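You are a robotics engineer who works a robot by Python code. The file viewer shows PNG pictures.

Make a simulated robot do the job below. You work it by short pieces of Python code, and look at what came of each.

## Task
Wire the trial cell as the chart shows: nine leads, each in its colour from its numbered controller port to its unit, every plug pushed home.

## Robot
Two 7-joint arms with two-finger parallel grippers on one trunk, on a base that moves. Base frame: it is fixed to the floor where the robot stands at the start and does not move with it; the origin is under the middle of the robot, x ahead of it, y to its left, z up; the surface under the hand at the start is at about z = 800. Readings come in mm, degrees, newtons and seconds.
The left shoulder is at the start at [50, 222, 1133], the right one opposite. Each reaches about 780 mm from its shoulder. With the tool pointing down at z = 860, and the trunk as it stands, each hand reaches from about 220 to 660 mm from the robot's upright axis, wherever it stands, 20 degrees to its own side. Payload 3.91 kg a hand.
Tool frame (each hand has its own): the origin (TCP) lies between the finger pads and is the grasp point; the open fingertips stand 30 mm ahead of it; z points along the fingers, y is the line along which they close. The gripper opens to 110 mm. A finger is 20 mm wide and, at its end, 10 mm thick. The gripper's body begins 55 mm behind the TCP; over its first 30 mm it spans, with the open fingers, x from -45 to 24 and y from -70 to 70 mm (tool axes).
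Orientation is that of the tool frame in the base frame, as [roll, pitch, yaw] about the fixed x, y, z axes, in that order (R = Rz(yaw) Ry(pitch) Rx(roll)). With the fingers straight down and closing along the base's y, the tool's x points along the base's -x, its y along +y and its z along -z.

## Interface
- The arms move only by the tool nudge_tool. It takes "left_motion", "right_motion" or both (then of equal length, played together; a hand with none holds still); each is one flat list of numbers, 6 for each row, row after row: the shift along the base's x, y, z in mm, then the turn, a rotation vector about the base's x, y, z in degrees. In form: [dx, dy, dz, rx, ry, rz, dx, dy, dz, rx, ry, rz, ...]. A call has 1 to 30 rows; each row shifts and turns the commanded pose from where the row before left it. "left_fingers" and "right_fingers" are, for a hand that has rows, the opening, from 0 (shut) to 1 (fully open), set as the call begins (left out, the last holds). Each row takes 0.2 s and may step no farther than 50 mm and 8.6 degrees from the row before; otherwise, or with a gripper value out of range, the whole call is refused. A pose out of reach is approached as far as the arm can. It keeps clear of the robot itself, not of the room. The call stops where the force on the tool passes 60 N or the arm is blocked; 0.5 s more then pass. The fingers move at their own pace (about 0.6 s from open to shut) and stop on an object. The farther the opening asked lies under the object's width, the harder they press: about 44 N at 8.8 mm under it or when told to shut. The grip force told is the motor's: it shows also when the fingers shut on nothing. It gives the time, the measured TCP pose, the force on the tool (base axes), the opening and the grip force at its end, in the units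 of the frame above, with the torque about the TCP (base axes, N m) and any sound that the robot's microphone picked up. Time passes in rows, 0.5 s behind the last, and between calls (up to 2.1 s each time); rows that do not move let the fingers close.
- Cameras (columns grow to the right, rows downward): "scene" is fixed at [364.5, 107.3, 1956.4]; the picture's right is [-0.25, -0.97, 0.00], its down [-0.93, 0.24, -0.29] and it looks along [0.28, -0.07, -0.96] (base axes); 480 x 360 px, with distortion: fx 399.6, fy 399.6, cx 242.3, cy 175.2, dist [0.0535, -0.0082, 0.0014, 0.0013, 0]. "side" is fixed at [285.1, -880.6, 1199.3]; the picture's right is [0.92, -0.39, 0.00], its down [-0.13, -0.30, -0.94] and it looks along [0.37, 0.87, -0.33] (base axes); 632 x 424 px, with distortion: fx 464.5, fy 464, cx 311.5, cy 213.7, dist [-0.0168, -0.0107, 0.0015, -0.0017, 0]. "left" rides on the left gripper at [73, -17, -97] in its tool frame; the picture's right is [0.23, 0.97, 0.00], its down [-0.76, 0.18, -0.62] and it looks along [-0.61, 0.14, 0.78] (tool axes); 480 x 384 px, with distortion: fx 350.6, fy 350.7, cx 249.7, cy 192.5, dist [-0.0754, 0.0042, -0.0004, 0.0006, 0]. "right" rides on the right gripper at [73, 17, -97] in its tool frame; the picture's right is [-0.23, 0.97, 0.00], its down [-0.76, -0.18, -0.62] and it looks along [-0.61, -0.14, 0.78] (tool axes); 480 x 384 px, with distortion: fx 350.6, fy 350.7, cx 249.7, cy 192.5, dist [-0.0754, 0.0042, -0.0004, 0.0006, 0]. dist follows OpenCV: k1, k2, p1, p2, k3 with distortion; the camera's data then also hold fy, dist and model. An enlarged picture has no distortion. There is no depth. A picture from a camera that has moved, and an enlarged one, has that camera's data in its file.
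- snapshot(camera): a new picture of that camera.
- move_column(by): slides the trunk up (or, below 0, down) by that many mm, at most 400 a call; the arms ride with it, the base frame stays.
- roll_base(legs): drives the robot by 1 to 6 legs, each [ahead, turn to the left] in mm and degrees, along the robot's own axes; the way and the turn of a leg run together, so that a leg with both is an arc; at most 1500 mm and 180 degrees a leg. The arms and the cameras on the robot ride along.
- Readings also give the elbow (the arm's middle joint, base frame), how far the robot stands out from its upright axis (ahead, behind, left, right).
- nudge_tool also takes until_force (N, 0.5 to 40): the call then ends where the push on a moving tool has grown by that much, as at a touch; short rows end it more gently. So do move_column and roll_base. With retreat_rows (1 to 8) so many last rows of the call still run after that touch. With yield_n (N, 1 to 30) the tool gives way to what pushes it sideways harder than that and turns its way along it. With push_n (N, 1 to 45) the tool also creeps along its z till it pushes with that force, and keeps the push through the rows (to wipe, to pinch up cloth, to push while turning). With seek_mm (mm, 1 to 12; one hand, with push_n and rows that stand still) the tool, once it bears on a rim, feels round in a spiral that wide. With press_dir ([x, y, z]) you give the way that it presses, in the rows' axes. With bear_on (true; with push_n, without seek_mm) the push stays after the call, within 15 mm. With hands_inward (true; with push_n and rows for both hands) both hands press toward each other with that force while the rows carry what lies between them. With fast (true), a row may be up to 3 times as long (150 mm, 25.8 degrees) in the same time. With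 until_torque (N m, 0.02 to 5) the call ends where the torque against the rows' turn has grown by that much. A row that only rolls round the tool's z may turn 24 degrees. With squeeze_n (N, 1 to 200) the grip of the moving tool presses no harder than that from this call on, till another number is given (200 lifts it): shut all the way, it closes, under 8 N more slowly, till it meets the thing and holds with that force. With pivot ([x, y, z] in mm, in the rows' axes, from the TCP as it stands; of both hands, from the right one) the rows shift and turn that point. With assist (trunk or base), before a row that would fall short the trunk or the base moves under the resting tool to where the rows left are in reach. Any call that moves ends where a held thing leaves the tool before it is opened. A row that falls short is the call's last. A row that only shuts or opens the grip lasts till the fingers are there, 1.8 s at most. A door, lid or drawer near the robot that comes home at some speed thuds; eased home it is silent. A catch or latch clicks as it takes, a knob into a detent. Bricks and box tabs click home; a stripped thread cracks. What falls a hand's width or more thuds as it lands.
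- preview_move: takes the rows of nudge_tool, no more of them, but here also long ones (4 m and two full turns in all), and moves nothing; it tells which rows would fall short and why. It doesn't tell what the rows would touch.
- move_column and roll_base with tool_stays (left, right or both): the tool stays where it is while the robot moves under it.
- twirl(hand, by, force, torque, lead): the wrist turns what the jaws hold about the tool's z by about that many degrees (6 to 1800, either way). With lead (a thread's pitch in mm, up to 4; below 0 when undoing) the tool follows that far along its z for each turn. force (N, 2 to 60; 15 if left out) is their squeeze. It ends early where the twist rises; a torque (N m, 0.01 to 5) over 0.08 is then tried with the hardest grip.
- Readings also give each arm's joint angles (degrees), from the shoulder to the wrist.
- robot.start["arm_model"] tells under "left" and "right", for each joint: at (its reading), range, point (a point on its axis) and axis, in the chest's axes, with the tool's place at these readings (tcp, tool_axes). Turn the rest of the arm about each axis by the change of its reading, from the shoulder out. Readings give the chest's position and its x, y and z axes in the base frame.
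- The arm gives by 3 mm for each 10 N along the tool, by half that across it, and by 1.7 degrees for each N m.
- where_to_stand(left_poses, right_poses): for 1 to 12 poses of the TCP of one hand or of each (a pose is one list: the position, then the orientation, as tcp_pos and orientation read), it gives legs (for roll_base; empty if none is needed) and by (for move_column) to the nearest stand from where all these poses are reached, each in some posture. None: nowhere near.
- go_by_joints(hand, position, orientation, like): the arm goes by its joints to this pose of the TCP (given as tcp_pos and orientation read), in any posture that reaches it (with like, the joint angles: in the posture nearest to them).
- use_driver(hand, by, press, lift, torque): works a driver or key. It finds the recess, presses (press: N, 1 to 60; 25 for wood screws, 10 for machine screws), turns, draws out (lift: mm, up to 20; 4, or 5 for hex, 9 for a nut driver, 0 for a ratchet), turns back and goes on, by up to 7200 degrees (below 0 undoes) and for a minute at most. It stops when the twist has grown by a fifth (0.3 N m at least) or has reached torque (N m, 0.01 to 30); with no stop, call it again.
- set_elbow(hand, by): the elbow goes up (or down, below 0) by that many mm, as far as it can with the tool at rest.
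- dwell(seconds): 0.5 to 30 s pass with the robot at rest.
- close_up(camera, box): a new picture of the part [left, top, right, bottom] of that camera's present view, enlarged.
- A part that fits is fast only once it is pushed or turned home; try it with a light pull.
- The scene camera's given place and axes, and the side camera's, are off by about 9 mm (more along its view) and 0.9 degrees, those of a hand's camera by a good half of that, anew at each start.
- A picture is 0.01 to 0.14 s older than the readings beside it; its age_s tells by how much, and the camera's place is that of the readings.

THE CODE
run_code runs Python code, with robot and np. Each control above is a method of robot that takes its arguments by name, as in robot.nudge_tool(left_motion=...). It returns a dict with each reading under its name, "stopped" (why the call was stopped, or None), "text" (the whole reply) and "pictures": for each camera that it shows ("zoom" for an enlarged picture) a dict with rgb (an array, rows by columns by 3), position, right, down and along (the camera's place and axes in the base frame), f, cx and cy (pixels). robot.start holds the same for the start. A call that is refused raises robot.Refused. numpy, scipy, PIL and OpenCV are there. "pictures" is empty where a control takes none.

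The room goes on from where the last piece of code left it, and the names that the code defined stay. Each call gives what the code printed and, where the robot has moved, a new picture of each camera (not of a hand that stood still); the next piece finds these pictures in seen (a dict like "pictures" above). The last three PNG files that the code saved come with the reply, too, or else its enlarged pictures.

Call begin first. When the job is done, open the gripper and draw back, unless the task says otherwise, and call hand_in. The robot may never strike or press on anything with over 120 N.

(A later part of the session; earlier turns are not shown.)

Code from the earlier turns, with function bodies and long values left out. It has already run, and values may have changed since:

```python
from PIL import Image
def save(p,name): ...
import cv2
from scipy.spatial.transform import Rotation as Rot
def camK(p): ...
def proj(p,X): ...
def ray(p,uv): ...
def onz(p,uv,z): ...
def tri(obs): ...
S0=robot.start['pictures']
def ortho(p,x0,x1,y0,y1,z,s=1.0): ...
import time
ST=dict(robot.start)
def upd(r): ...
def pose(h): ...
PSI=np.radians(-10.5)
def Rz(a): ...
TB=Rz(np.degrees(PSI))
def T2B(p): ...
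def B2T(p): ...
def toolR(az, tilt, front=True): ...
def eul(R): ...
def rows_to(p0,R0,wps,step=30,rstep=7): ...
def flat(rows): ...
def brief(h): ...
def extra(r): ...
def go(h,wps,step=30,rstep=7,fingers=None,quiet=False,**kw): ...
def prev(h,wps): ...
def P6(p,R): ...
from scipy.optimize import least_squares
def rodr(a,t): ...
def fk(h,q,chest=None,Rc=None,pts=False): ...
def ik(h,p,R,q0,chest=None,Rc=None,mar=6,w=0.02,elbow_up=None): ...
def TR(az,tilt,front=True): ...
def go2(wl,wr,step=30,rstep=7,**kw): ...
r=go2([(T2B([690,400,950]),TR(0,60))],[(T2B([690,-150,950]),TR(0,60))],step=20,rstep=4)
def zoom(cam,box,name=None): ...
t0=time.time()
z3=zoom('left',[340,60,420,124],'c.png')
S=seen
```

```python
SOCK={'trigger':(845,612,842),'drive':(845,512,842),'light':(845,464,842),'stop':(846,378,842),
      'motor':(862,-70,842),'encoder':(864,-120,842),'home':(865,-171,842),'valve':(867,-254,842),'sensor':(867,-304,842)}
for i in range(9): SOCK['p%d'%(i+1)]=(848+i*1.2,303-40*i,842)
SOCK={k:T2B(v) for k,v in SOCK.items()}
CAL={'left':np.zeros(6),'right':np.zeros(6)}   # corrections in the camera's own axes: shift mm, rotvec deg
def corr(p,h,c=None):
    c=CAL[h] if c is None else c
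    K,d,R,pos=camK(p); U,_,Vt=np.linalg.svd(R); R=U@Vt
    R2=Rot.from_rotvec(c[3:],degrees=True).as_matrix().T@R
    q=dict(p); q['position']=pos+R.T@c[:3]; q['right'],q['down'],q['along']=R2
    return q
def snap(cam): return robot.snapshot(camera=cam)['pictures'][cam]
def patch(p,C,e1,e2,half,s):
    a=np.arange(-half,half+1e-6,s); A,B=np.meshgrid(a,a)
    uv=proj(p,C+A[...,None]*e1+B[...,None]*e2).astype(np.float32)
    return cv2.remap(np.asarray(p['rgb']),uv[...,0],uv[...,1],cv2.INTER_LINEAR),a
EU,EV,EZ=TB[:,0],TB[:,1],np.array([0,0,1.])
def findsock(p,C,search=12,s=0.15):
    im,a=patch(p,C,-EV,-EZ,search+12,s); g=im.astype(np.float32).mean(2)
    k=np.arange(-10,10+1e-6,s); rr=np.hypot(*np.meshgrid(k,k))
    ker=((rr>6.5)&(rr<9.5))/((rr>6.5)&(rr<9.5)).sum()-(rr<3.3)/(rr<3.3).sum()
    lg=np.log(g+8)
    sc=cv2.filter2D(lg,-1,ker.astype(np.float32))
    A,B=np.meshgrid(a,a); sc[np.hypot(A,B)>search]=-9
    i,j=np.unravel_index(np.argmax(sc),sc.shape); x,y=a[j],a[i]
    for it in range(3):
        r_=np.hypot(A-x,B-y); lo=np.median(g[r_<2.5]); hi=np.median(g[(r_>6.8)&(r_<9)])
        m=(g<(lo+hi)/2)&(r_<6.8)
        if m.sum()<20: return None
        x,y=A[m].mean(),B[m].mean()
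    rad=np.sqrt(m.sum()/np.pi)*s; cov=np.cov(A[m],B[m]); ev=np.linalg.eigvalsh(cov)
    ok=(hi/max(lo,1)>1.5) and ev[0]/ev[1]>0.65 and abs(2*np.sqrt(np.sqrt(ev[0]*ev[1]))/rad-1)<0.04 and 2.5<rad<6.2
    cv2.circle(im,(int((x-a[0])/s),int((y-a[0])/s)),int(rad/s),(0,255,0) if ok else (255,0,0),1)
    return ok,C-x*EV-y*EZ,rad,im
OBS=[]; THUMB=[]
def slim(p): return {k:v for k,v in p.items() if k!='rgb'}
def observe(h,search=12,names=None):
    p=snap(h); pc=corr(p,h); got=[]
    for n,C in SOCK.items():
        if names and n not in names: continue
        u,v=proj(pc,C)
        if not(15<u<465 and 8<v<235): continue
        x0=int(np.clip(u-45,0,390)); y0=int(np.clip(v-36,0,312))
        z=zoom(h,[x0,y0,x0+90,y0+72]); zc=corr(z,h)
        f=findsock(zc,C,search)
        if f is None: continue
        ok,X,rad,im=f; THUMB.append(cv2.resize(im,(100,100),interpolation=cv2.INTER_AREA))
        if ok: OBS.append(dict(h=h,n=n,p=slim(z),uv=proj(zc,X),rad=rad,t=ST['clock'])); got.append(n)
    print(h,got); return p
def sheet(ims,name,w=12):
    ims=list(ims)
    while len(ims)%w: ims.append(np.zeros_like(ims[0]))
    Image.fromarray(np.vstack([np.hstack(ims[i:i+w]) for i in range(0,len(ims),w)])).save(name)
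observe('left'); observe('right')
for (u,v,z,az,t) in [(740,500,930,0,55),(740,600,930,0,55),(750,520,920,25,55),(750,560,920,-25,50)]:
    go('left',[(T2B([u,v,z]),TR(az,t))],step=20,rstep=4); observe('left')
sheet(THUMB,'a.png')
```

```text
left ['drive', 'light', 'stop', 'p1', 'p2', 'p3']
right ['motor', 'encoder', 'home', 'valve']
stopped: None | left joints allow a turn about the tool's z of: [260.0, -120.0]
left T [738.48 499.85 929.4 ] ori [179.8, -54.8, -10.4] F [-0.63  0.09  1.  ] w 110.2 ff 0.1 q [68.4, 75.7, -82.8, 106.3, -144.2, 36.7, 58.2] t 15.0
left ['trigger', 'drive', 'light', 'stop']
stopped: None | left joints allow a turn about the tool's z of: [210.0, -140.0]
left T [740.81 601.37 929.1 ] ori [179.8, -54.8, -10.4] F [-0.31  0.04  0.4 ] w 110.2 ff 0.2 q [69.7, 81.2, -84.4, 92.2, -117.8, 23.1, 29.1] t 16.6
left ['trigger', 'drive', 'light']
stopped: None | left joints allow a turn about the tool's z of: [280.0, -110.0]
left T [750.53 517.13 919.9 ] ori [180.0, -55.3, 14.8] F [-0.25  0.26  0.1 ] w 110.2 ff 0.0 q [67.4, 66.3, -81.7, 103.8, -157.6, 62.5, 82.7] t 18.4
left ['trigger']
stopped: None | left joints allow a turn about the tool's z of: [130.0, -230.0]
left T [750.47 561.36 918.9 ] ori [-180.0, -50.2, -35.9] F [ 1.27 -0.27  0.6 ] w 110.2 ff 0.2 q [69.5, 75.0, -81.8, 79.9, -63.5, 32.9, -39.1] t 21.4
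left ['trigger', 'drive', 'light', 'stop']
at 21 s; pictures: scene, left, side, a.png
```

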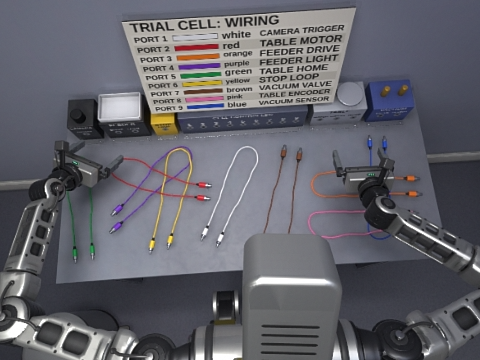

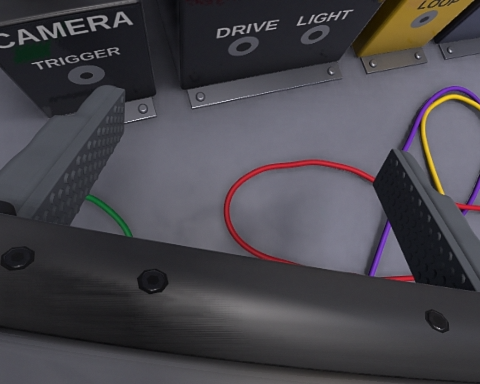

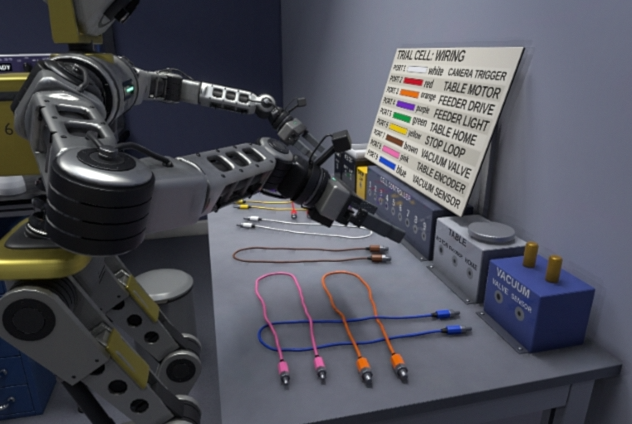

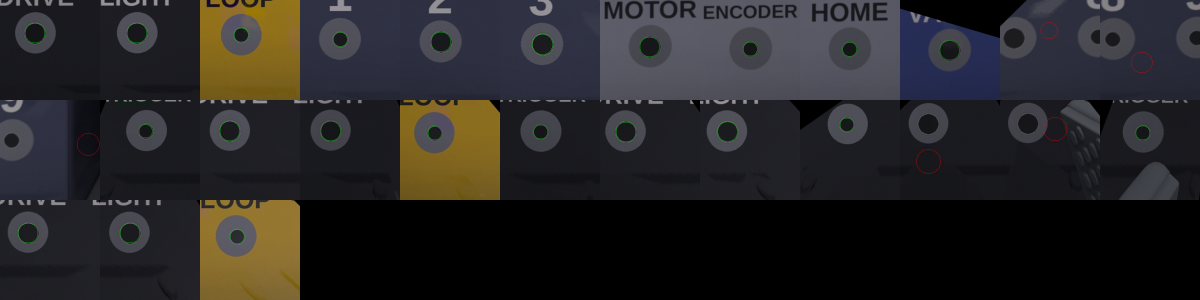

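```python
def retri():
    for n in SOCK:
        o=[(corr(x['p'],x['h']),x['uv']) for x in OBS if x['n']==n]
        if len(o)>=3:
            X,e=tri(o); SOCK[n]=X; print(n,B2T(X),e)
retri()
for i in range(9): SOCK['p%d'%(i+1)]=T2B((848+i*1.2,304-37.8*i,843))
THUMB=[]
for (u,v,z,az,t) in [(770,450,910,0,40),(740,380,930,20,55),(750,330,925,-20,50),(740,250,930,0,55),(775,200,905,0,40),(740,140,930,-15,55)]:
    go('left',[(T2B([u,v,z]),TR(az,t))],step=20,rstep=4); observe('left')
retri()
sheet(THUMB,'a.png')
```

```text
trigger [847.52 616.02 847.98] [0.48, 0.58, 1.69, 1.04]
drive [848.08 521.28 846.35] [0.5, 0.64, 0.2, 0.8]
light [847.98 471.54 846.49] [0.55, 0.77, 0.16, 0.84]
stop [847.95 382.26 846.65] [0.56, 0.9, 0.84]
stopped: None | left joints allow a turn about the tool's z of: [240.0, -130.0]
left T [769.92 447.6  912.1 ] ori [-179.5, -40.3, -10.7] F [-0.08 -0.12 -0.3 ] w 110.2 ff 0.2 q [80.7, 61.1, -92.4, 96.1, -125.5, 49.8, 48.9] t 23.3
left ['drive', 'light', 'stop']
stopped: None | left joints allow a turn about the tool's z of: [290.0, -90.0]
left T [737.81 380.53 928.4 ] ori [179.9, -54.6, 9.3] F [ 0.23 -0.16  1.  ] w 110.2 ff 0.0 q [77.5, 52.0, -92.7, 112.0, -157.4, 77.7, 92.0] t 25.2
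left ['light', 'stop', 'p1', 'p2']
stopped: None | left joints allow a turn about the tool's z of: [270.0, -190.0]
left T [751.32 330.65 925.5 ] ori [-179.8, -49.9, -30.7] F [ 0.03 -0.71 -0.5 ] w 110.2 ff 0.2 q [82.3, 57.3, -96.8, 106.8, -136.0, 39.5, 51.9] t 27.7
left ['stop', 'p1', 'p2', 'p3', 'p4', 'p5']
stopped: None | left joints allow a turn about the tool's z of: [300.0, -100.0]
left T [741.13 249.03 931.9 ] ori [179.6, -55.1, -9.7] F [-0.46 -0.29 -0.1 ] w 110.2 ff 0.0 q [75.7, 39.0, -91.4, 110.9, -159.2, 72.9, 85.3] t 29.3
left ['stop', 'p1', 'p2', 'p3', 'p4', 'p5', 'p6']
stopped: None | left joints allow a turn about the tool's z of: [280.0, -120.0]
left T [775.22 200.63 904.5 ] ori [-179.9, -39.8, -10.7] F [-0.03 -0.41  0.1 ] w 110.2 ff 0.0 q [78.3, 25.3, -89.8, 90.6, -138.8, 71.0, 73.7] t 30.5
left ['p2', 'p3', 'p4', 'p5', 'p6']
stopped: None | left joints allow a turn about the tool's z of: [300.0, -110.0]
left T [739.06 138.91 929.1 ] ori [179.6, -55.1, -25.0] F [-0.34  0.75  0.  ] w 110.2 ff 0.0 q [77.0, 25.8, -93.0, 103.7, -157.4, 65.6, 79.4] t 32.0
left ['p3', 'p4', 'p5', 'p6', 'p7']
trigger [847.52 616.02 847.98] [0.48, 0.58, 1.69, 1.04]
drive [849.43 521.18 845.51] [0.22, 0.71, 0.57, 1.59, 2.39]
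light [849.15 471.6  847.  ] [1.03, 1.03, 1.15, 2.09, 2.09, 2.93]
stop [850.15 381.95 846.69] [1.36, 1.39, 2.81, 1.57, 2.59, 0.78, 1.73]
p1 [851.16 307.06 846.32] [1.84, 2.05, 1.45, 1.17]
p2 [851.84 266.99 845.95] [2.07, 1.69, 1.87, 0.99, 1.24]
p3 [851.58 226.89 846.09] [1.9, 1.65, 1.23, 1.49, 0.89]
p4 [851.73 187.1  846.69] [2.01, 0.92, 1.16, 0.78]
p5 [852.12 147.05 846.23] [2.07, 1.01, 1.2, 0.84]
p6 [855.19 105.2  842.64] [0.41, 0.36, 0.23]
at 32 s; pictures: scene, left, side, a.png
```

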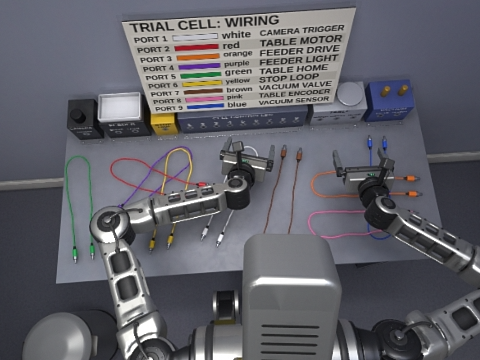

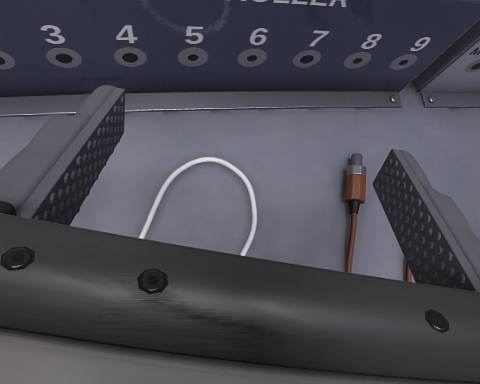

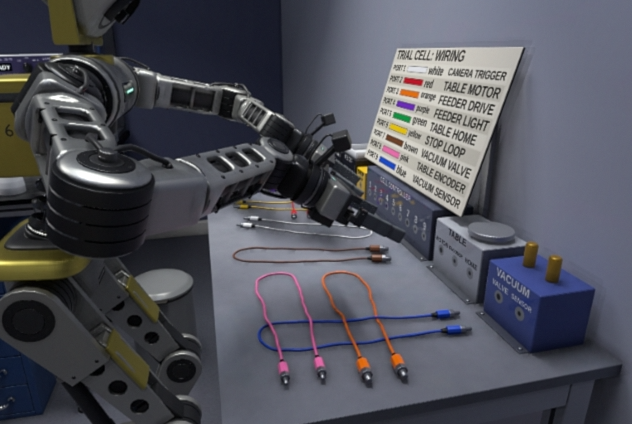

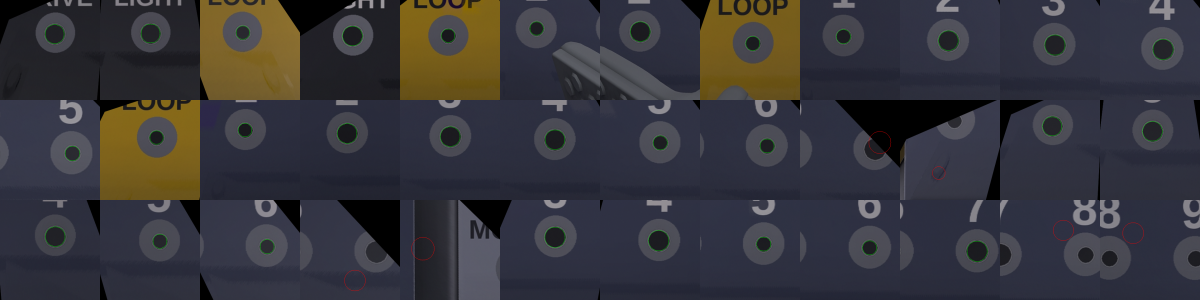

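```python
for i in range(9): SOCK['p%d'%(i+1)]=T2B((851,307-40*i,846))
for n,v in dict(motor=-76,encoder=-123,home=-172,valve=-252,sensor=-302).items(): SOCK[n]=T2B((853,v,847))
THUMB=[]
observe('left')
go('left',[(T2B([700,420,950]),TR(0,35))],step=25,rstep=4)
for (u,v,z,az,t) in [(740,-280,930,0,55),(750,-230,920,-25,55),(750,-270,920,25,50),(775,-170,905,0,40),(740,-100,930,0,58),(750,-40,925,-20,55),(750,0,925,25,50),(775,60,905,0,40),(740,130,930,10,55)]:
    go('right',[(T2B([u,v,z]),TR(az,t))],step=20,rstep=4); observe('right')
sheet(THUMB,'a.png')
```

```text
left ['p3', 'p4', 'p5', 'p6', 'p7', 'p8', 'p9']
stopped: None | left joints allow a turn about the tool's z of: [230.0, -120.0]
left T [700.15 420.74 949.  ] ori [-179.8, -35.2, -10.7] F [ 0.23 -0.16 -0.8 ] w 110.2 ff 0.1 q [84.2, 67.7, -89.1, 113.4, -121.2, 63.6, 53.0] t 34.9
stopped: None | right joints allow a turn about the tool's z of: [200.0, -250.0]
right T [ 741.47 -279.05  929.3 ] ori [-179.8, -55.2, -10.8] F [-0.22 -0.45 -0.5 ] w 110.1 ff 0.0 q [55.0, 76.2, -67.9, 102.8, -140.0, 34.4, 49.9] t 36.9
right ['encoder', 'home', 'valve', 'sensor']
stopped: None | right joints allow a turn about the tool's z of: [100.0, -290.0]
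right T [ 747.74 -229.48  919.5 ] ori [179.6, -54.6, -34.9] F [ 0.01 -0.61  0.7 ] w 110.1 ff 0.0 q [55.6, 59.7, -66.7, 106.1, -161.2, 70.9, 78.5] t 38.8
right ['encoder', 'home', 'valve', 'sensor']
stopped: None | right joints allow a turn about the tool's z of: [190.0, -150.0]
right T [ 750.1  -270.74  921.1 ] ori [180.0, -50.3, 14.2] F [ 0.41 -0.03  0.  ] w 110.1 ff 0.1 q [60.0, 73.2, -69.6, 87.7, -81.8, 32.7, -21.1] t 41.9
right ['motor', 'encoder', 'home', 'valve', 'sensor']
stopped: None | right joints allow a turn about the tool's z of: [170.0, -250.0]
right T [ 774.86 -168.92  903.4 ] ori [-180.0, -39.9, -10.5] F [-0.11  0.59 -0.4 ] w 110.1 ff 0.0 q [67.4, 55.3, -75.2, 95.4, -131.4, 57.5, 47.8] t 43.7
right ['motor', 'encoder', 'home']
stopped: None | right joints allow a turn about the tool's z of: [110.0, -290.0]
right T [ 740.83 -100.58  930.  ] ori [-179.8, -58.0, -10.6] F [0.1  0.02 0.  ] w 110.1 ff 0.0 q [61.3, 55.3, -76.1, 114.4, -163.2, 61.2, 73.7] t 45.2
right ['motor', 'encoder', 'home', 'p7', 'p8', 'p9']
stopped: None | right joints allow a turn about the tool's z of: [80.0, -300.0]
right T [750.16 -38.95 925.  ] ori [179.7, -54.7, -30.4] F [-0.07  0.9  -0.3 ] w 110.1 ff 0.1 q [68.3, 33.9, -82.4, 104.6, -163.2, 89.6, 89.7] t 46.8
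right ['motor', 'encoder', 'p7', 'p9']
stopped: None | right joints allow a turn about the tool's z of: [180.0, -280.0]
right T [749.     1.32 925.3 ] ori [180.0, -50.2, 14.8] F [-1.15  0.7   0.2 ] w 110.1 ff 0.0 q [75.1, 46.4, -87.5, 106.0, -139.1, 46.6, 51.0] t 49.6
right ['motor', 'p3', 'p4', 'p5', 'p6', 'p7', 'p8', 'p9']
stopped: None | right joints allow a turn about the tool's z of: [120.0, -270.0]
right T [775.76  57.23 905.9 ] ori [-179.6, -40.0, -10.6] F [-0.17  0.38 -0.5 ] w 110.1 ff 0.1 q [75.1, 23.0, -85.0, 89.2, -141.2, 73.5, 71.6] t 51.5
right ['p4']
stopped: None | right joints allow a turn about the tool's z of: [100.0, -310.0]
right T [738.84 130.22 929.1 ] ori [179.3, -54.8, -0.3] F [-0.73 -0.44 -0.8 ] w 110.1 ff 0.0 q [74.1, 18.7, -89.5, 99.5, -159.5, 73.8, 80.3] t 53.0
right ['p1', 'p2', 'p3', 'p4', 'p5']
at 53 s; pictures: scene, right, left, side, a.png
```

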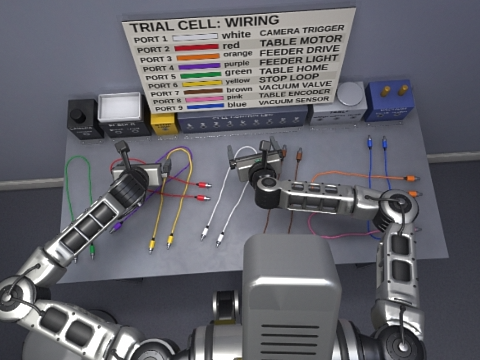

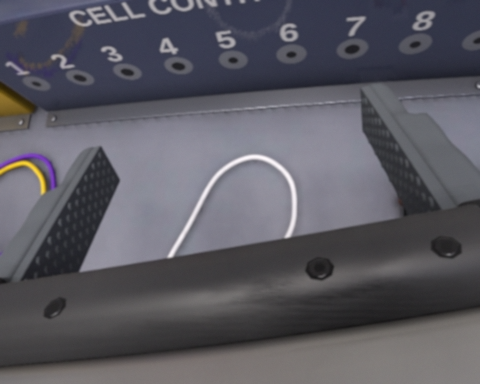

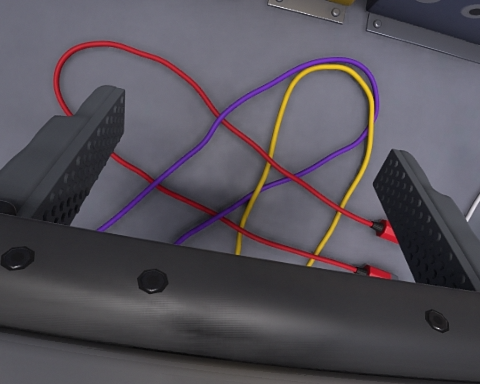

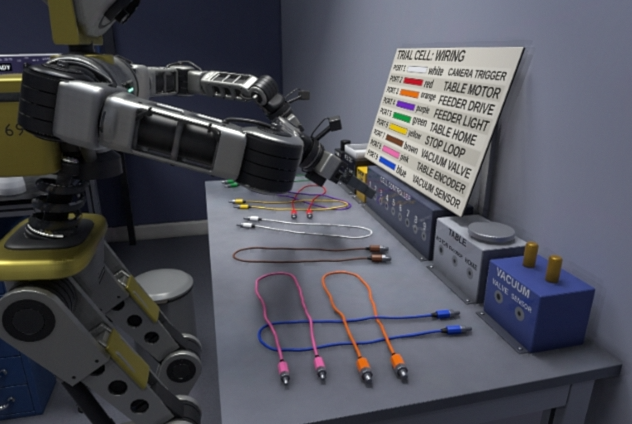

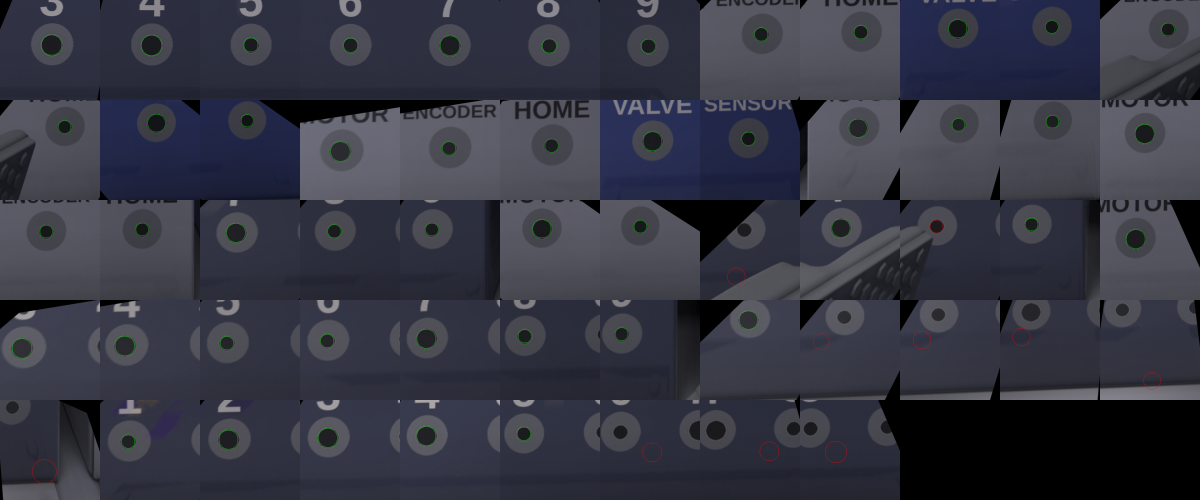

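```python
def ba(model=False,verbose=True):
    names=list(SOCK); views=sorted({(o['h'],o['t']) for o in OBS})
    pre=[]
    for o in OBS:
        K,d,R,c=camK(o['p']); U,_,Vt=np.linalg.svd(R); R=U@Vt
        n=cv2.undistortPoints(np.array([[o['uv']]],float),K,d)[0,0]
        pre.append((0 if o['h']=='left' else 1,names.index(o['n']),views.index((o['h'],o['t'])),R,c,n))
    H=np.array([x[0] for x in pre]);N=np.array([x[1] for x in pre]);V=np.array([x[2] for x in pre])
    Rs=np.array([x[3] for x in pre]);Cs=np.array([x[4] for x in pre]);ns=np.array([x[5] for x in pre])
    nv=len(views)
    def unpack(x): return x[:12].reshape(2,6),x[12:12+3*len(names)].reshape(-1,3),x[12+3*len(names):].reshape(-1,6)
    def res(x,raw=False):
        cal,X,e=unpack(x)
        c=cal[H]+(0 if raw else e[V])
        Y=np.einsum('nij,nj->ni',Rs,X[N]-Cs)-c[:,:3]
        Y=Rot.from_rotvec(c[:,3:],degrees=True).inv().apply(Y)
        r=(Y[:,:2]/Y[:,2:]-ns)*Y[:,2:]
        if raw: return r
        out=[r.ravel()/0.08,(e/np.array([.35,.35,.35,.1,.1,.1])).ravel(),(cal/np.array([4,4,4,.5,.5,.5])).ravel()]
        if model:
            Xt=B2T(X); out.append((Xt[:,2]-Xt[:,2].mean())/0.05)
            A=np.c_[np.ones(len(names)),Xt[:,1]]; out.append((Xt[:,0]-A@np.linalg.lstsq(A,Xt[:,0],rcond=None)[0])/0.05)
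            pv=np.array([Xt[names.index('p%d'%i),1] for i in range(1,10)]); out.append((np.diff(pv)+40)/0.03)
        return np.concatenate(out)
    x0=np.r_[CAL['left'],CAL['right'],np.array([SOCK[n] for n in names]).ravel(),np.zeros(6*nv)]
    s=least_squares(res,x0,loss='soft_l1',f_scale=2)
    cal,X,e=unpack(s.x)
    CAL['left'],CAL['right']=cal[0].copy(),cal[1].copy()
    for n,x in zip(names,X): SOCK[n]=x.copy()
    cov=np.linalg.inv(s.jac.T@s.jac); sd=np.sqrt(np.diag(cov))
    print('cal',cal,'\nsd',sd[:12],'cost',s.cost,'n',len(OBS),'view noise rms',e.std(0),'raw rms',res(s.x,True).std(0),'fit rms',res(s.x)[:2*len(OBS)].std()*.08)
    for i,n in enumerate(names): print(n,B2T(SOCK[n]),sd[12+3*i:15+3*i],'rad',np.round(np.median([o['rad'] for o in OBS if o['n']==n]),2))
ba()
```

```text
cal [[-5.92  2.91  2.73  0.45  0.16 -0.38]
 [ 6.84  5.1  -1.18 -0.03  0.48  0.58]] 
sd [0.64 0.76 1.07 0.18 0.07 0.07 0.68 0.71 1.08 0.16 0.09 0.07] cost 33.328699340556426 n 99 view noise rms [0.18 0.2  0.28 0.08 0.06 0.04] raw rms [0.51 0.57] fit rms 0.01629746914502353
trigger [848.15 622.04 841.66] [0.71 0.66 1.34] rad 3.44
drive [848.43 526.82 842.65] [0.58 0.66 1.19] rad 4.87
light [848.8  476.88 842.86] [0.56 0.65 1.16] rad 4.85
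stop [849.74 387.01 842.96] [0.56 0.61 1.14] rad 3.45
motor [853.85 -80.56 843.27] [0.55 0.59 1.14] rad 4.68
encoder [ 854.4  -130.44  843.23] [0.55 0.61 1.16] rad 3.27
home [ 854.89 -180.36  843.23] [0.56 0.62 1.19] rad 3.27
valve [ 855.89 -262.21  842.92] [0.64 0.63 1.31] rad 4.68
sensor [ 856.45 -312.24  842.78] [0.77 0.64 1.46] rad 3.24
p1 [850.28 312.09 843.13] [0.53 0.59 1.13] rad 3.44
p2 [850.69 272.12 843.13] [0.52 0.58 1.12] rad 4.87
p3 [851.06 232.18 843.14] [0.52 0.56 1.13] rad 4.94
p4 [851.46 192.18 843.1 ] [0.51 0.55 1.13] rad 4.92
p5 [851.96 152.17 843.08] [0.51 0.55 1.13] rad 3.53
p6 [852.31 112.12 843.1 ] [0.5  0.55 1.14] rad 3.56
p7 [852.68  72.11 843.08] [0.51 0.55 1.15] rad 4.77
p8 [852.98  32.15 843.17] [0.52 0.56 1.16] rad 3.34
p9 [853.29  -7.76 843.23] [0.54 0.56 1.18] rad 3.29
at 53 s; pictures: none, as the robot has not moved
```

```python
ba(model=True)
P=np.array(list(SOCK.values())); k=np.polyfit(P[:,1],P[:,0],1); PSI=-np.arctan(k[0]); print(np.degrees(PSI))
TB=Rz(np.degrees(PSI)); EU,EV=TB[:,0],TB[:,1]
for n in SOCK: print(n,B2T(SOCK[n]))
def extra(r):
    keys=('clock','left_','right_','trunk travel','robot x','stands out','chest ','left joints allow','right joints allow')
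    return ' | '.join(l for l in r['text'].split('\n') if not l.startswith(keys))
go('right',[(T2B([740,10,900]),TR(0,35))],step=20,rstep=4)
pA=corr(snap('right'),'right')
```

```text
cal [[-5.91  3.24  2.69  0.6   0.11 -0.35]
 [ 6.85  4.76 -1.45 -0.06  0.49  0.58]] 
sd [0.55 0.72 1.06 0.17 0.05 0.07 0.58 0.67 1.05 0.14 0.06 0.06] cost 40.718223234647965 n 99 view noise rms [0.24 0.21 0.33 0.08 0.06 0.04] raw rms [0.54 0.58] fit rms 0.01734870055828313
trigger [847.59 622.02 843.18] [0.61 0.54 1.1 ] rad 3.44
drive [848.49 527.09 843.18] [0.55 0.53 1.1 ] rad 4.87
light [848.96 477.15 843.19] [0.52 0.53 1.1 ] rad 4.85
stop [849.87 387.25 843.21] [0.48 0.52 1.1 ] rad 3.45
motor [854.29 -80.62 843.17] [0.49 0.49 1.1 ] rad 4.68
encoder [ 854.79 -130.59  843.19] [0.51 0.5  1.1 ] rad 3.27
home [ 855.27 -180.58  843.21] [0.53 0.5  1.1 ] rad 3.27
valve [ 856.06 -262.5   843.19] [0.57 0.52 1.1 ] rad 4.68
sensor [ 856.53 -312.51  843.19] [0.6  0.56 1.1 ] rad 3.24
p1 [850.54 312.27 843.19] [0.45 0.52 1.1 ] rad 3.44
p2 [850.93 272.27 843.19] [0.45 0.52 1.1 ] rad 4.87
p3 [851.3  232.28 843.19] [0.44 0.51 1.1 ] rad 4.94
p4 [851.67 192.27 843.18] [0.44 0.51 1.1 ] rad 4.92
p5 [852.12 152.27 843.2 ] [0.44 0.51 1.1 ] rad 3.53
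p6 [852.48 112.26 843.2 ] [0.44 0.51 1.1 ] rad 3.56
p7 [852.87  72.26 843.19] [0.45 0.5  1.1 ] rad 4.77
p8 [853.24  32.27 843.2 ] [0.46 0.5  1.1 ] rad 3.34
p9 [853.61  -7.71 843.19] [0.47 0.5  1.1 ] rad 3.29
-9.951535199302132
trigger [853.51 613.88 843.18]
drive [853.49 518.94 843.18]
light [853.48 469.   843.19]
stop [853.54 379.1  843.21]
motor [853.47 -88.79 843.17]
encoder [ 853.5  -138.77  843.19]
home [ 853.5  -188.76  843.21]
valve [ 853.51 -270.69  843.19]
sensor [ 853.5  -320.69  843.19]
p1 [853.49 304.11 843.19]
p2 [853.5  264.11 843.19]
p3 [853.48 224.12 843.19]
p4 [853.48 184.11 843.18]
p5 [853.54 144.1  843.2 ]
p6 [853.52 104.09 843.2 ]
p7 [853.52  64.09 843.19]
p8 [853.51  24.1  843.2 ]
p9 [853.5  -15.88 843.19]
right T [740.74   9.86 899.9 ] ori [-179.6, -35.3, -10.1] F [0.11 0.53 0.1 ] w 110.1 ff 0.1 q [74.4, 32.0, -84.9, 98.8, -136.4, 75.1, 70.5] t 54.6
at 55 s; pictures: scene, right, side
```

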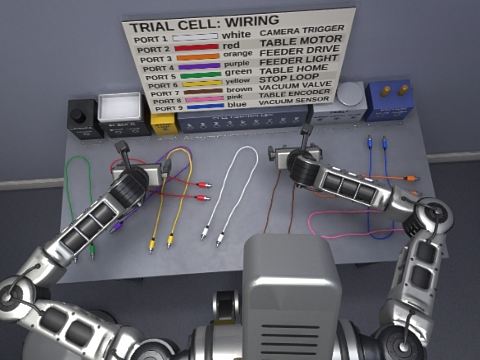

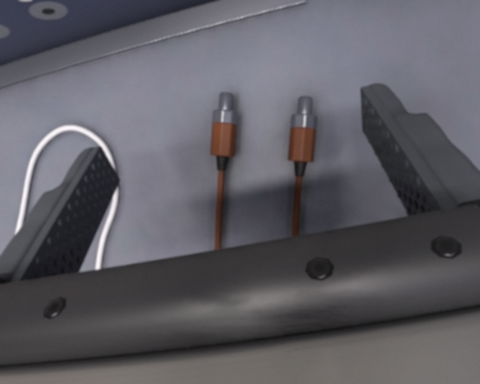

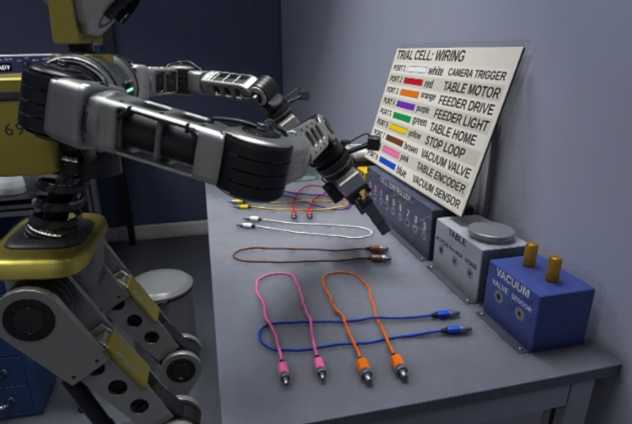

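```python
def orthoT(p,uc,vc,hu,hv,z,s=0.15,grid=10,lab=True):
    us=uc+hu-np.arange(0,2*hu,s); vs=vc+hv-np.arange(0,2*hv,s)
    U,V=np.meshgrid(us,vs,indexing='ij')
    uv=proj(p,T2B(np.stack([U,V,np.full_like(U,z)],-1))).astype(np.float32)
    im=cv2.remap(np.asarray(p['rgb']),uv[...,0],uv[...,1],cv2.INTER_CUBIC)
    if lab:
        for u in np.arange(np.ceil((uc-hu)/grid)*grid,uc+hu,grid):
            i=int(round((uc+hu-u)/s)); cv2.putText(im,'%d'%u,(2,i+4),0,0.38,(255,255,0))
            for v in np.arange(np.ceil((vc-hv)/grid)*grid,vc+hv,grid):
                cv2.circle(im,(int(round((vc+hv-v)/s)),i),1,(255,255,0),-1)
        for v in np.arange(np.ceil((vc-hv)/grid)*grid,vc+hv,grid):
            cv2.putText(im,'%d'%v,(int((vc+hv-v)/s)-10,12),0,0.38,(255,255,0))
    return im
def zoomat(h,X,half=60):
    p=corr(snap(h),h) if h in CAL else snap(h)
    u,v=proj(p,X); H,W=p['rgb'].shape[:2]; hh=half*H/W
    x0=int(np.clip(u-half,0,W-2*half)); y0=int(np.clip(v-hh,0,H-2*hh))
    z=zoom(h,[x0,y0,x0+2*half,y0+2*hh]); return corr(z,h) if h in CAL else z
zA=corr(zoom('right',[190,75,340,195]),'right')
go('right',[(T2B([730,-40,900]),TR(20,50))],step=20,rstep=4)
zB=zoomat('right',T2B([785,-5,810]),75)
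Image.fromarray(np.hstack([zA['rgb'],zB['rgb']])).save('a.png')
Image.fromarray(np.hstack([orthoT(zA,780,-5,40,45,810),orthoT(zB,780,-5,40,45,810)])).save('b.png')
a=zoom('left',[130,90,380,270]); b=zoom('side',[250,290,450,400])
Image.fromarray(np.hstack([a['rgb'],b['rgb'][:384]])).save('c.png')
```

```text
right T [731.92 -40.52 899.5 ] ori [179.9, -50.1, 10.2] F [ 0.54 -0.21  0.5 ] w 110.1 ff 0.0 q [70.5, 51.4, -87.8, 110.1, -147.0, 47.1, 57.9] t 56.4
at 56 s; pictures: scene, right, side, a.png, b.png, c.png
```

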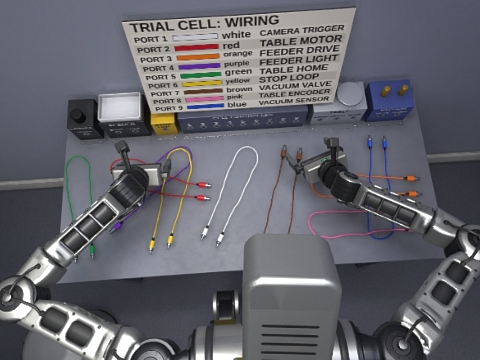

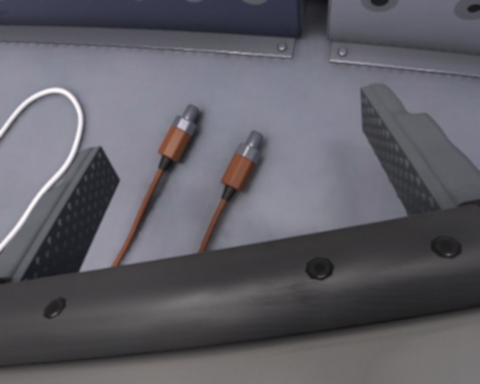

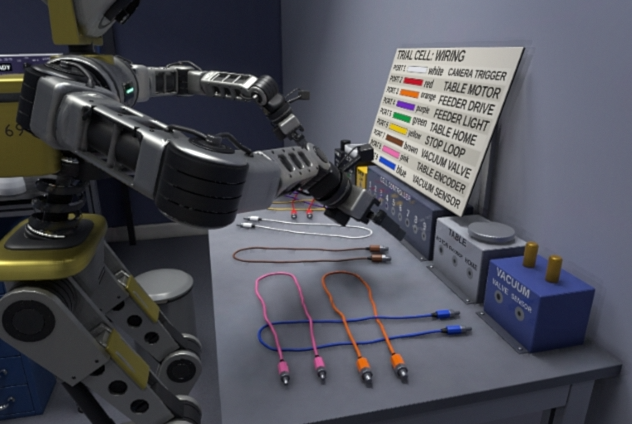

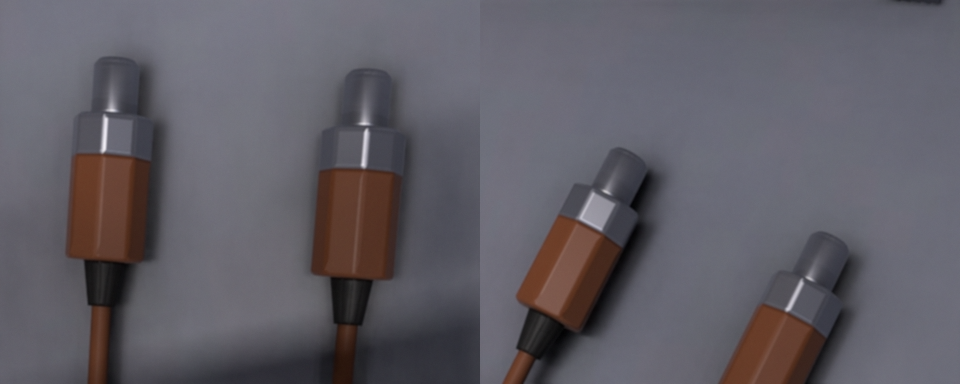

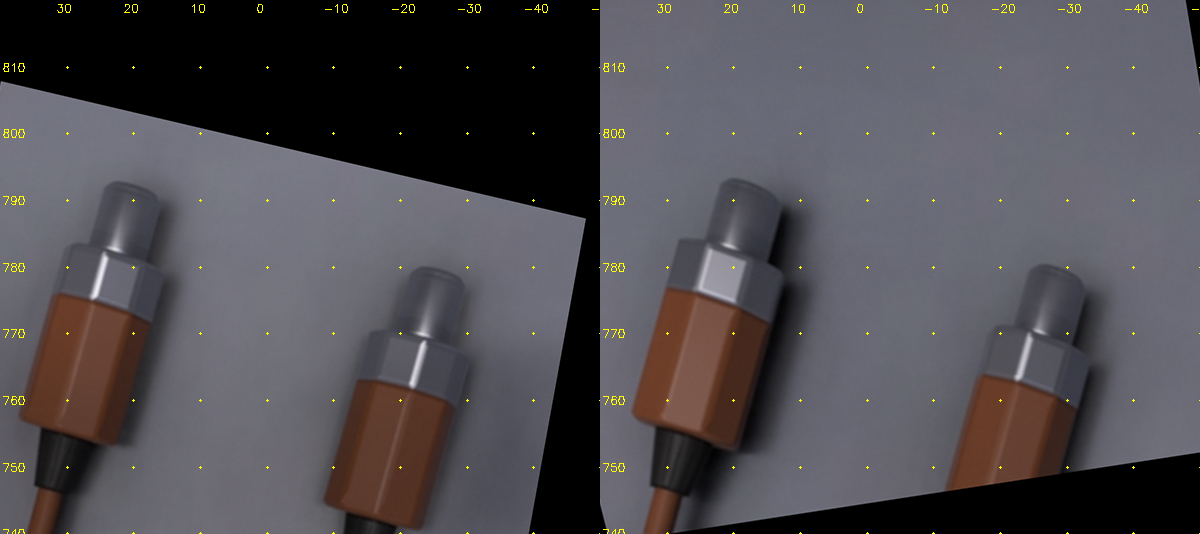

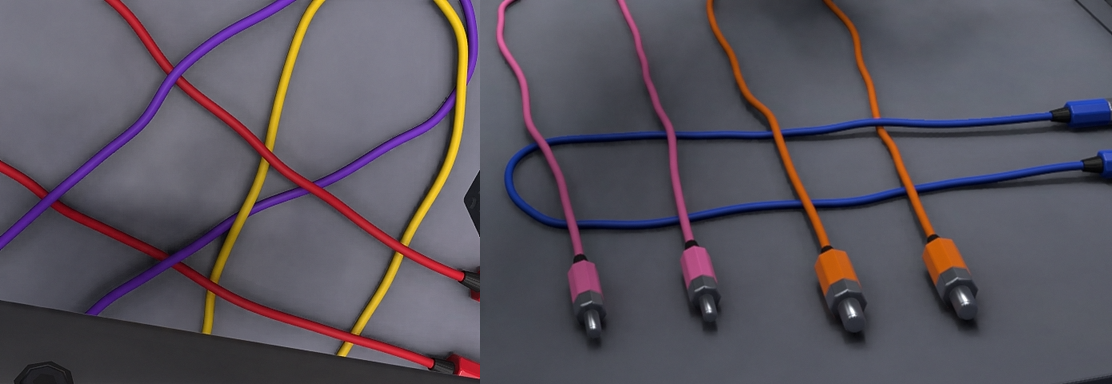

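```python
for a,b in [((117,58),(632-480,149)),((369,69),(833-480,233)),((100,305),(531-480,354))]:
    X,e=tri([(zA,a),(zB,b)]); print(B2T(X),e)
b=zoom('side',[330,335,435,405],'a.png')
# touch the table on a bare spot between brown and blue
go('right',[(T2B([730,-130,860]),TR(0,35))],step=20,rstep=4,fingers=30/110)
p1=corr(snap('right'),'right')
go('right',[(T2B([730,-130,842]),TR(0,35))],step=10)
r=go('right',[(T2B([730,-130,822]),None)],step=1,until_force=2)
p2=corr(snap('right'),'right')
zoom('side',[340,220,460,300],'b.png')
```

```text
[794.44  20.09 804.27] [1.16, 1.16]
[781.58 -27.05 803.59] [1.03, 1.03]
[747.66  34.3  799.73] [0.76, 0.76]
right T [ 728.58 -129.74  861.8 ] ori [179.9, -34.4, -10.0] F [ 0.21 -0.06  0.7 ] w 29.8 ff 0.1 q [71.2, 53.8, -87.9, 103.0, -133.9, 59.7, 60.5] t 58.3
right T [ 730.26 -130.06  840.9 ] ori [179.8, -35.1, -10.0] F [ 0.21  0.54 -0.6 ] w 29.8 ff 0.1 q [68.8, 52.8, -88.4, 101.0, -137.0, 57.2, 61.6] t 59.1
stopped: stopped in row 14 (right hand): the force on the tool changed by as much as was asked; the commanded pose now lies on the row's line, as far along as the tool got | stopped in row 14 (right hand): the force on the tool changed by as much as was asked; the commanded pose now lies on the row's line, as far along as the tool got
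right T [ 730.08 -129.58  829.6 ] ori [179.8, -35.1, -10.0] F [ 0.47 -0.93 -0.6 ] w 29.8 ff 0.2 q [67.5, 52.4, -88.6, 100.2, -138.2, 56.2, 62.1] t 62.3
at 62 s; pictures: scene, right, side, a.png, b.png
```

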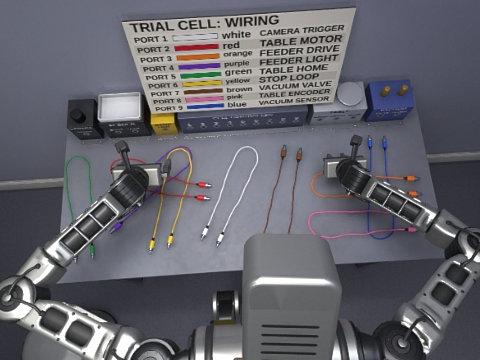

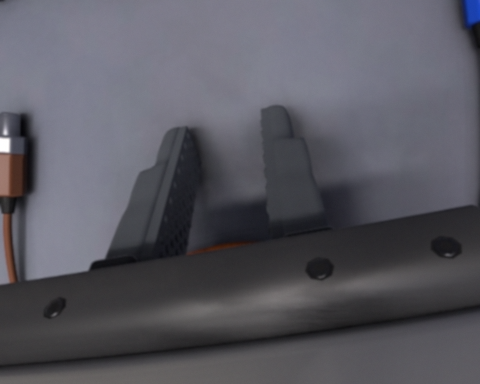

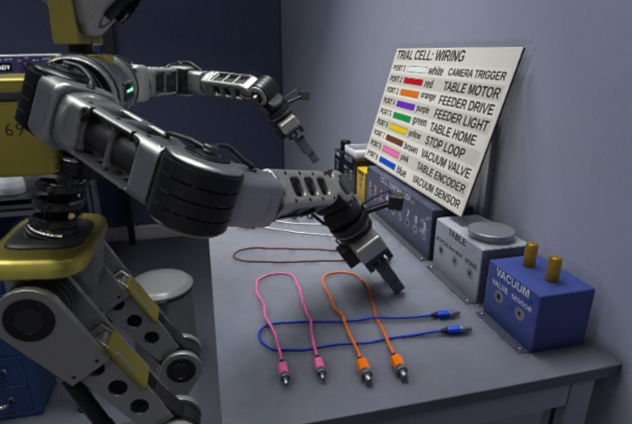

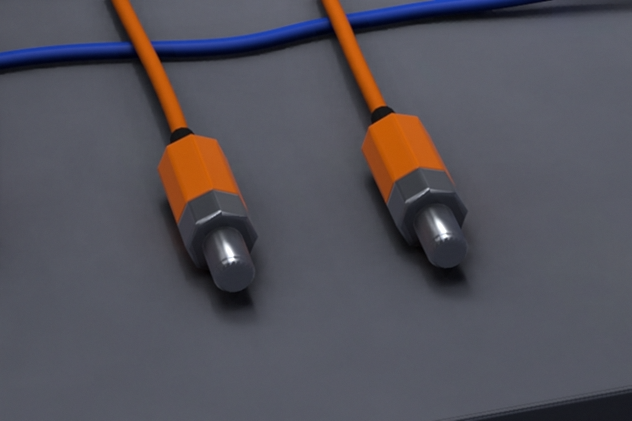

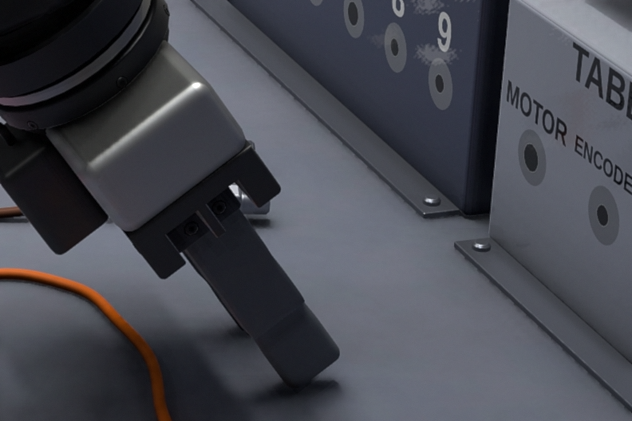

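```python
r=go('right',[(T2B([730,-130,820]),None)],step=0.7,until_force=5)
r=upd(robot.dwell(seconds=1)); brief('right')
zoom('side',[360,250,440,304],'b.png')
```

```text
stopped: stopped in row 6 (right hand): the force on the tool changed by as much as was asked; the commanded pose now lies on the row's line, as far along as the tool got | stopped in row 6 (right hand): the force on the tool changed by as much as was asked; the commanded pose now lies on the row's line, as far along as the tool got
right T [ 729.95 -129.4   829.6 ] ori [180.0, -35.3, -10.0] F [-0.32  0.65 -0.6 ] w 29.8 ff 0.1 q [67.4, 52.4, -88.5, 100.3, -138.4, 56.1, 62.2] t 64.0
right T [ 730.04 -129.38  829.6 ] ori [180.0, -35.3, -10.0] F [-0.32 -0.46 -0.1 ] w 29.8 ff 0.1 q [67.4, 52.4, -88.5, 100.2, -138.5, 56.1, 62.2] t 65.0
at 65 s; pictures: scene, side, b.png
```

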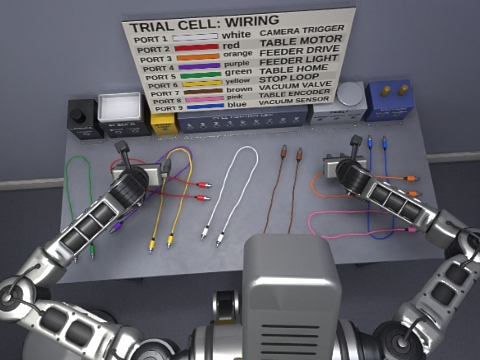

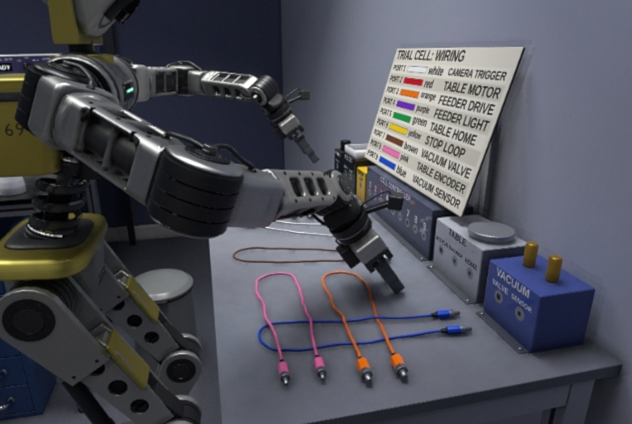

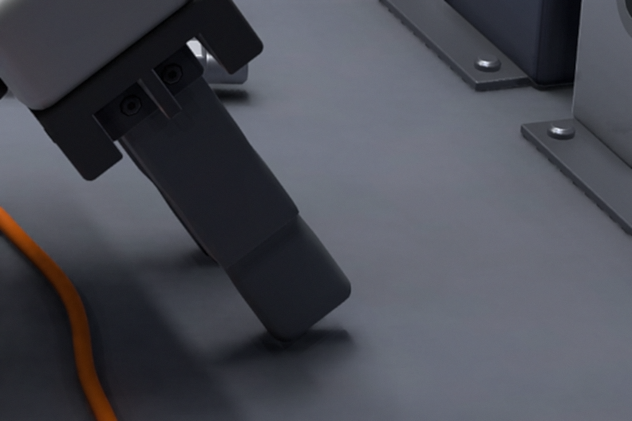

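```python
go('right',[(T2B([730,-130,900]),None),(T2B([620,-260,1050]),TR(0,35))],step=25)
go('left',[(T2B([600,600,1050]),TR(0,35))],step=25)
CAL['side']=np.zeros(6); CAL['scene']=np.zeros(6)
FOBS={'side':[],'scene':[]}
def fitfixed(cam):
    def res(c):
        out=[c/np.array([6,6,9,.7,.7,.7])]
        for p,uv,X,w in FOBS[cam]:
            q=corr(p,cam,c); out.append((proj(q,X)-uv)/p['f']*np.linalg.norm(X-q['position'])/w)
        return np.concatenate(out)
    s=least_squares(res,CAL[cam],loss='soft_l1'); CAL[cam]=s.x; print(cam,s.x,'res',s.fun[6:])
ps=snap('side'); pc=snap('scene')
for n,uv in dict(sensor=(519,314),valve=(499,297),home=(470,273),motor=(441,250),p9=(424,226)).items(): FOBS['side'].append((slim(ps),np.array(uv,float),SOCK[n],3))
for n,uv in dict(sensor=(397.5,128),valve=(381,129),motor=(321,133),trigger=(86,151.5),stop=(164.5,146.5)).items(): print(n,proj(pc,SOCK[n]))
fitfixed('side')
a=zoom('scene',[60,90,240,150]); b=zoom('scene',[240,80,420,140])
for z in (a,b):
    im=np.ascontiguousarray(z['rgb'])
    for n in SOCK:
        u,v=proj(z,SOCK[n]); cv2.circle(im,(int(u),int(v)),2,(0,255,0),-1)
    z['im']=im
Image.fromarray(np.vstack([a['im'],b['im']])).resize((960,2*(a['im'].shape[0]+b['im'].shape[0]))).save('a.png')
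```

```text
right T [ 619.95 -259.37 1049.4 ] ori [180.0, -35.3, -9.9] F [ 0.27 -0.36  1.4 ] w 29.8 ff 0.1 q [85.3, 88.7, -70.2, 122.0, -101.4, 73.3, 34.2] t 68.0
left T [ 598.54  598.14 1050.5 ] ori [-179.8, -35.3, -10.4] F [ 0.01  0.51 -0.3 ] w 110.2 ff 0.1 q [91.8, 101.6, -77.4, 112.6, -92.2, 68.9, 12.3] t 70.4
sensor [390.1  108.08]
valve [373.58 109.32]
motor [313.79 113.74]
trigger [ 80.73 129.95]
stop [159.8  124.61]
side [-0.26 -0.36  4.95 -0.42 -0.07 -0.1 ] res [ 0.07 -0.22 -0.27 -0.27 -0.11 -0.12  0.23 -0.41  0.05  6.34]
at 70 s; pictures: scene, right, left, side, a.png
```

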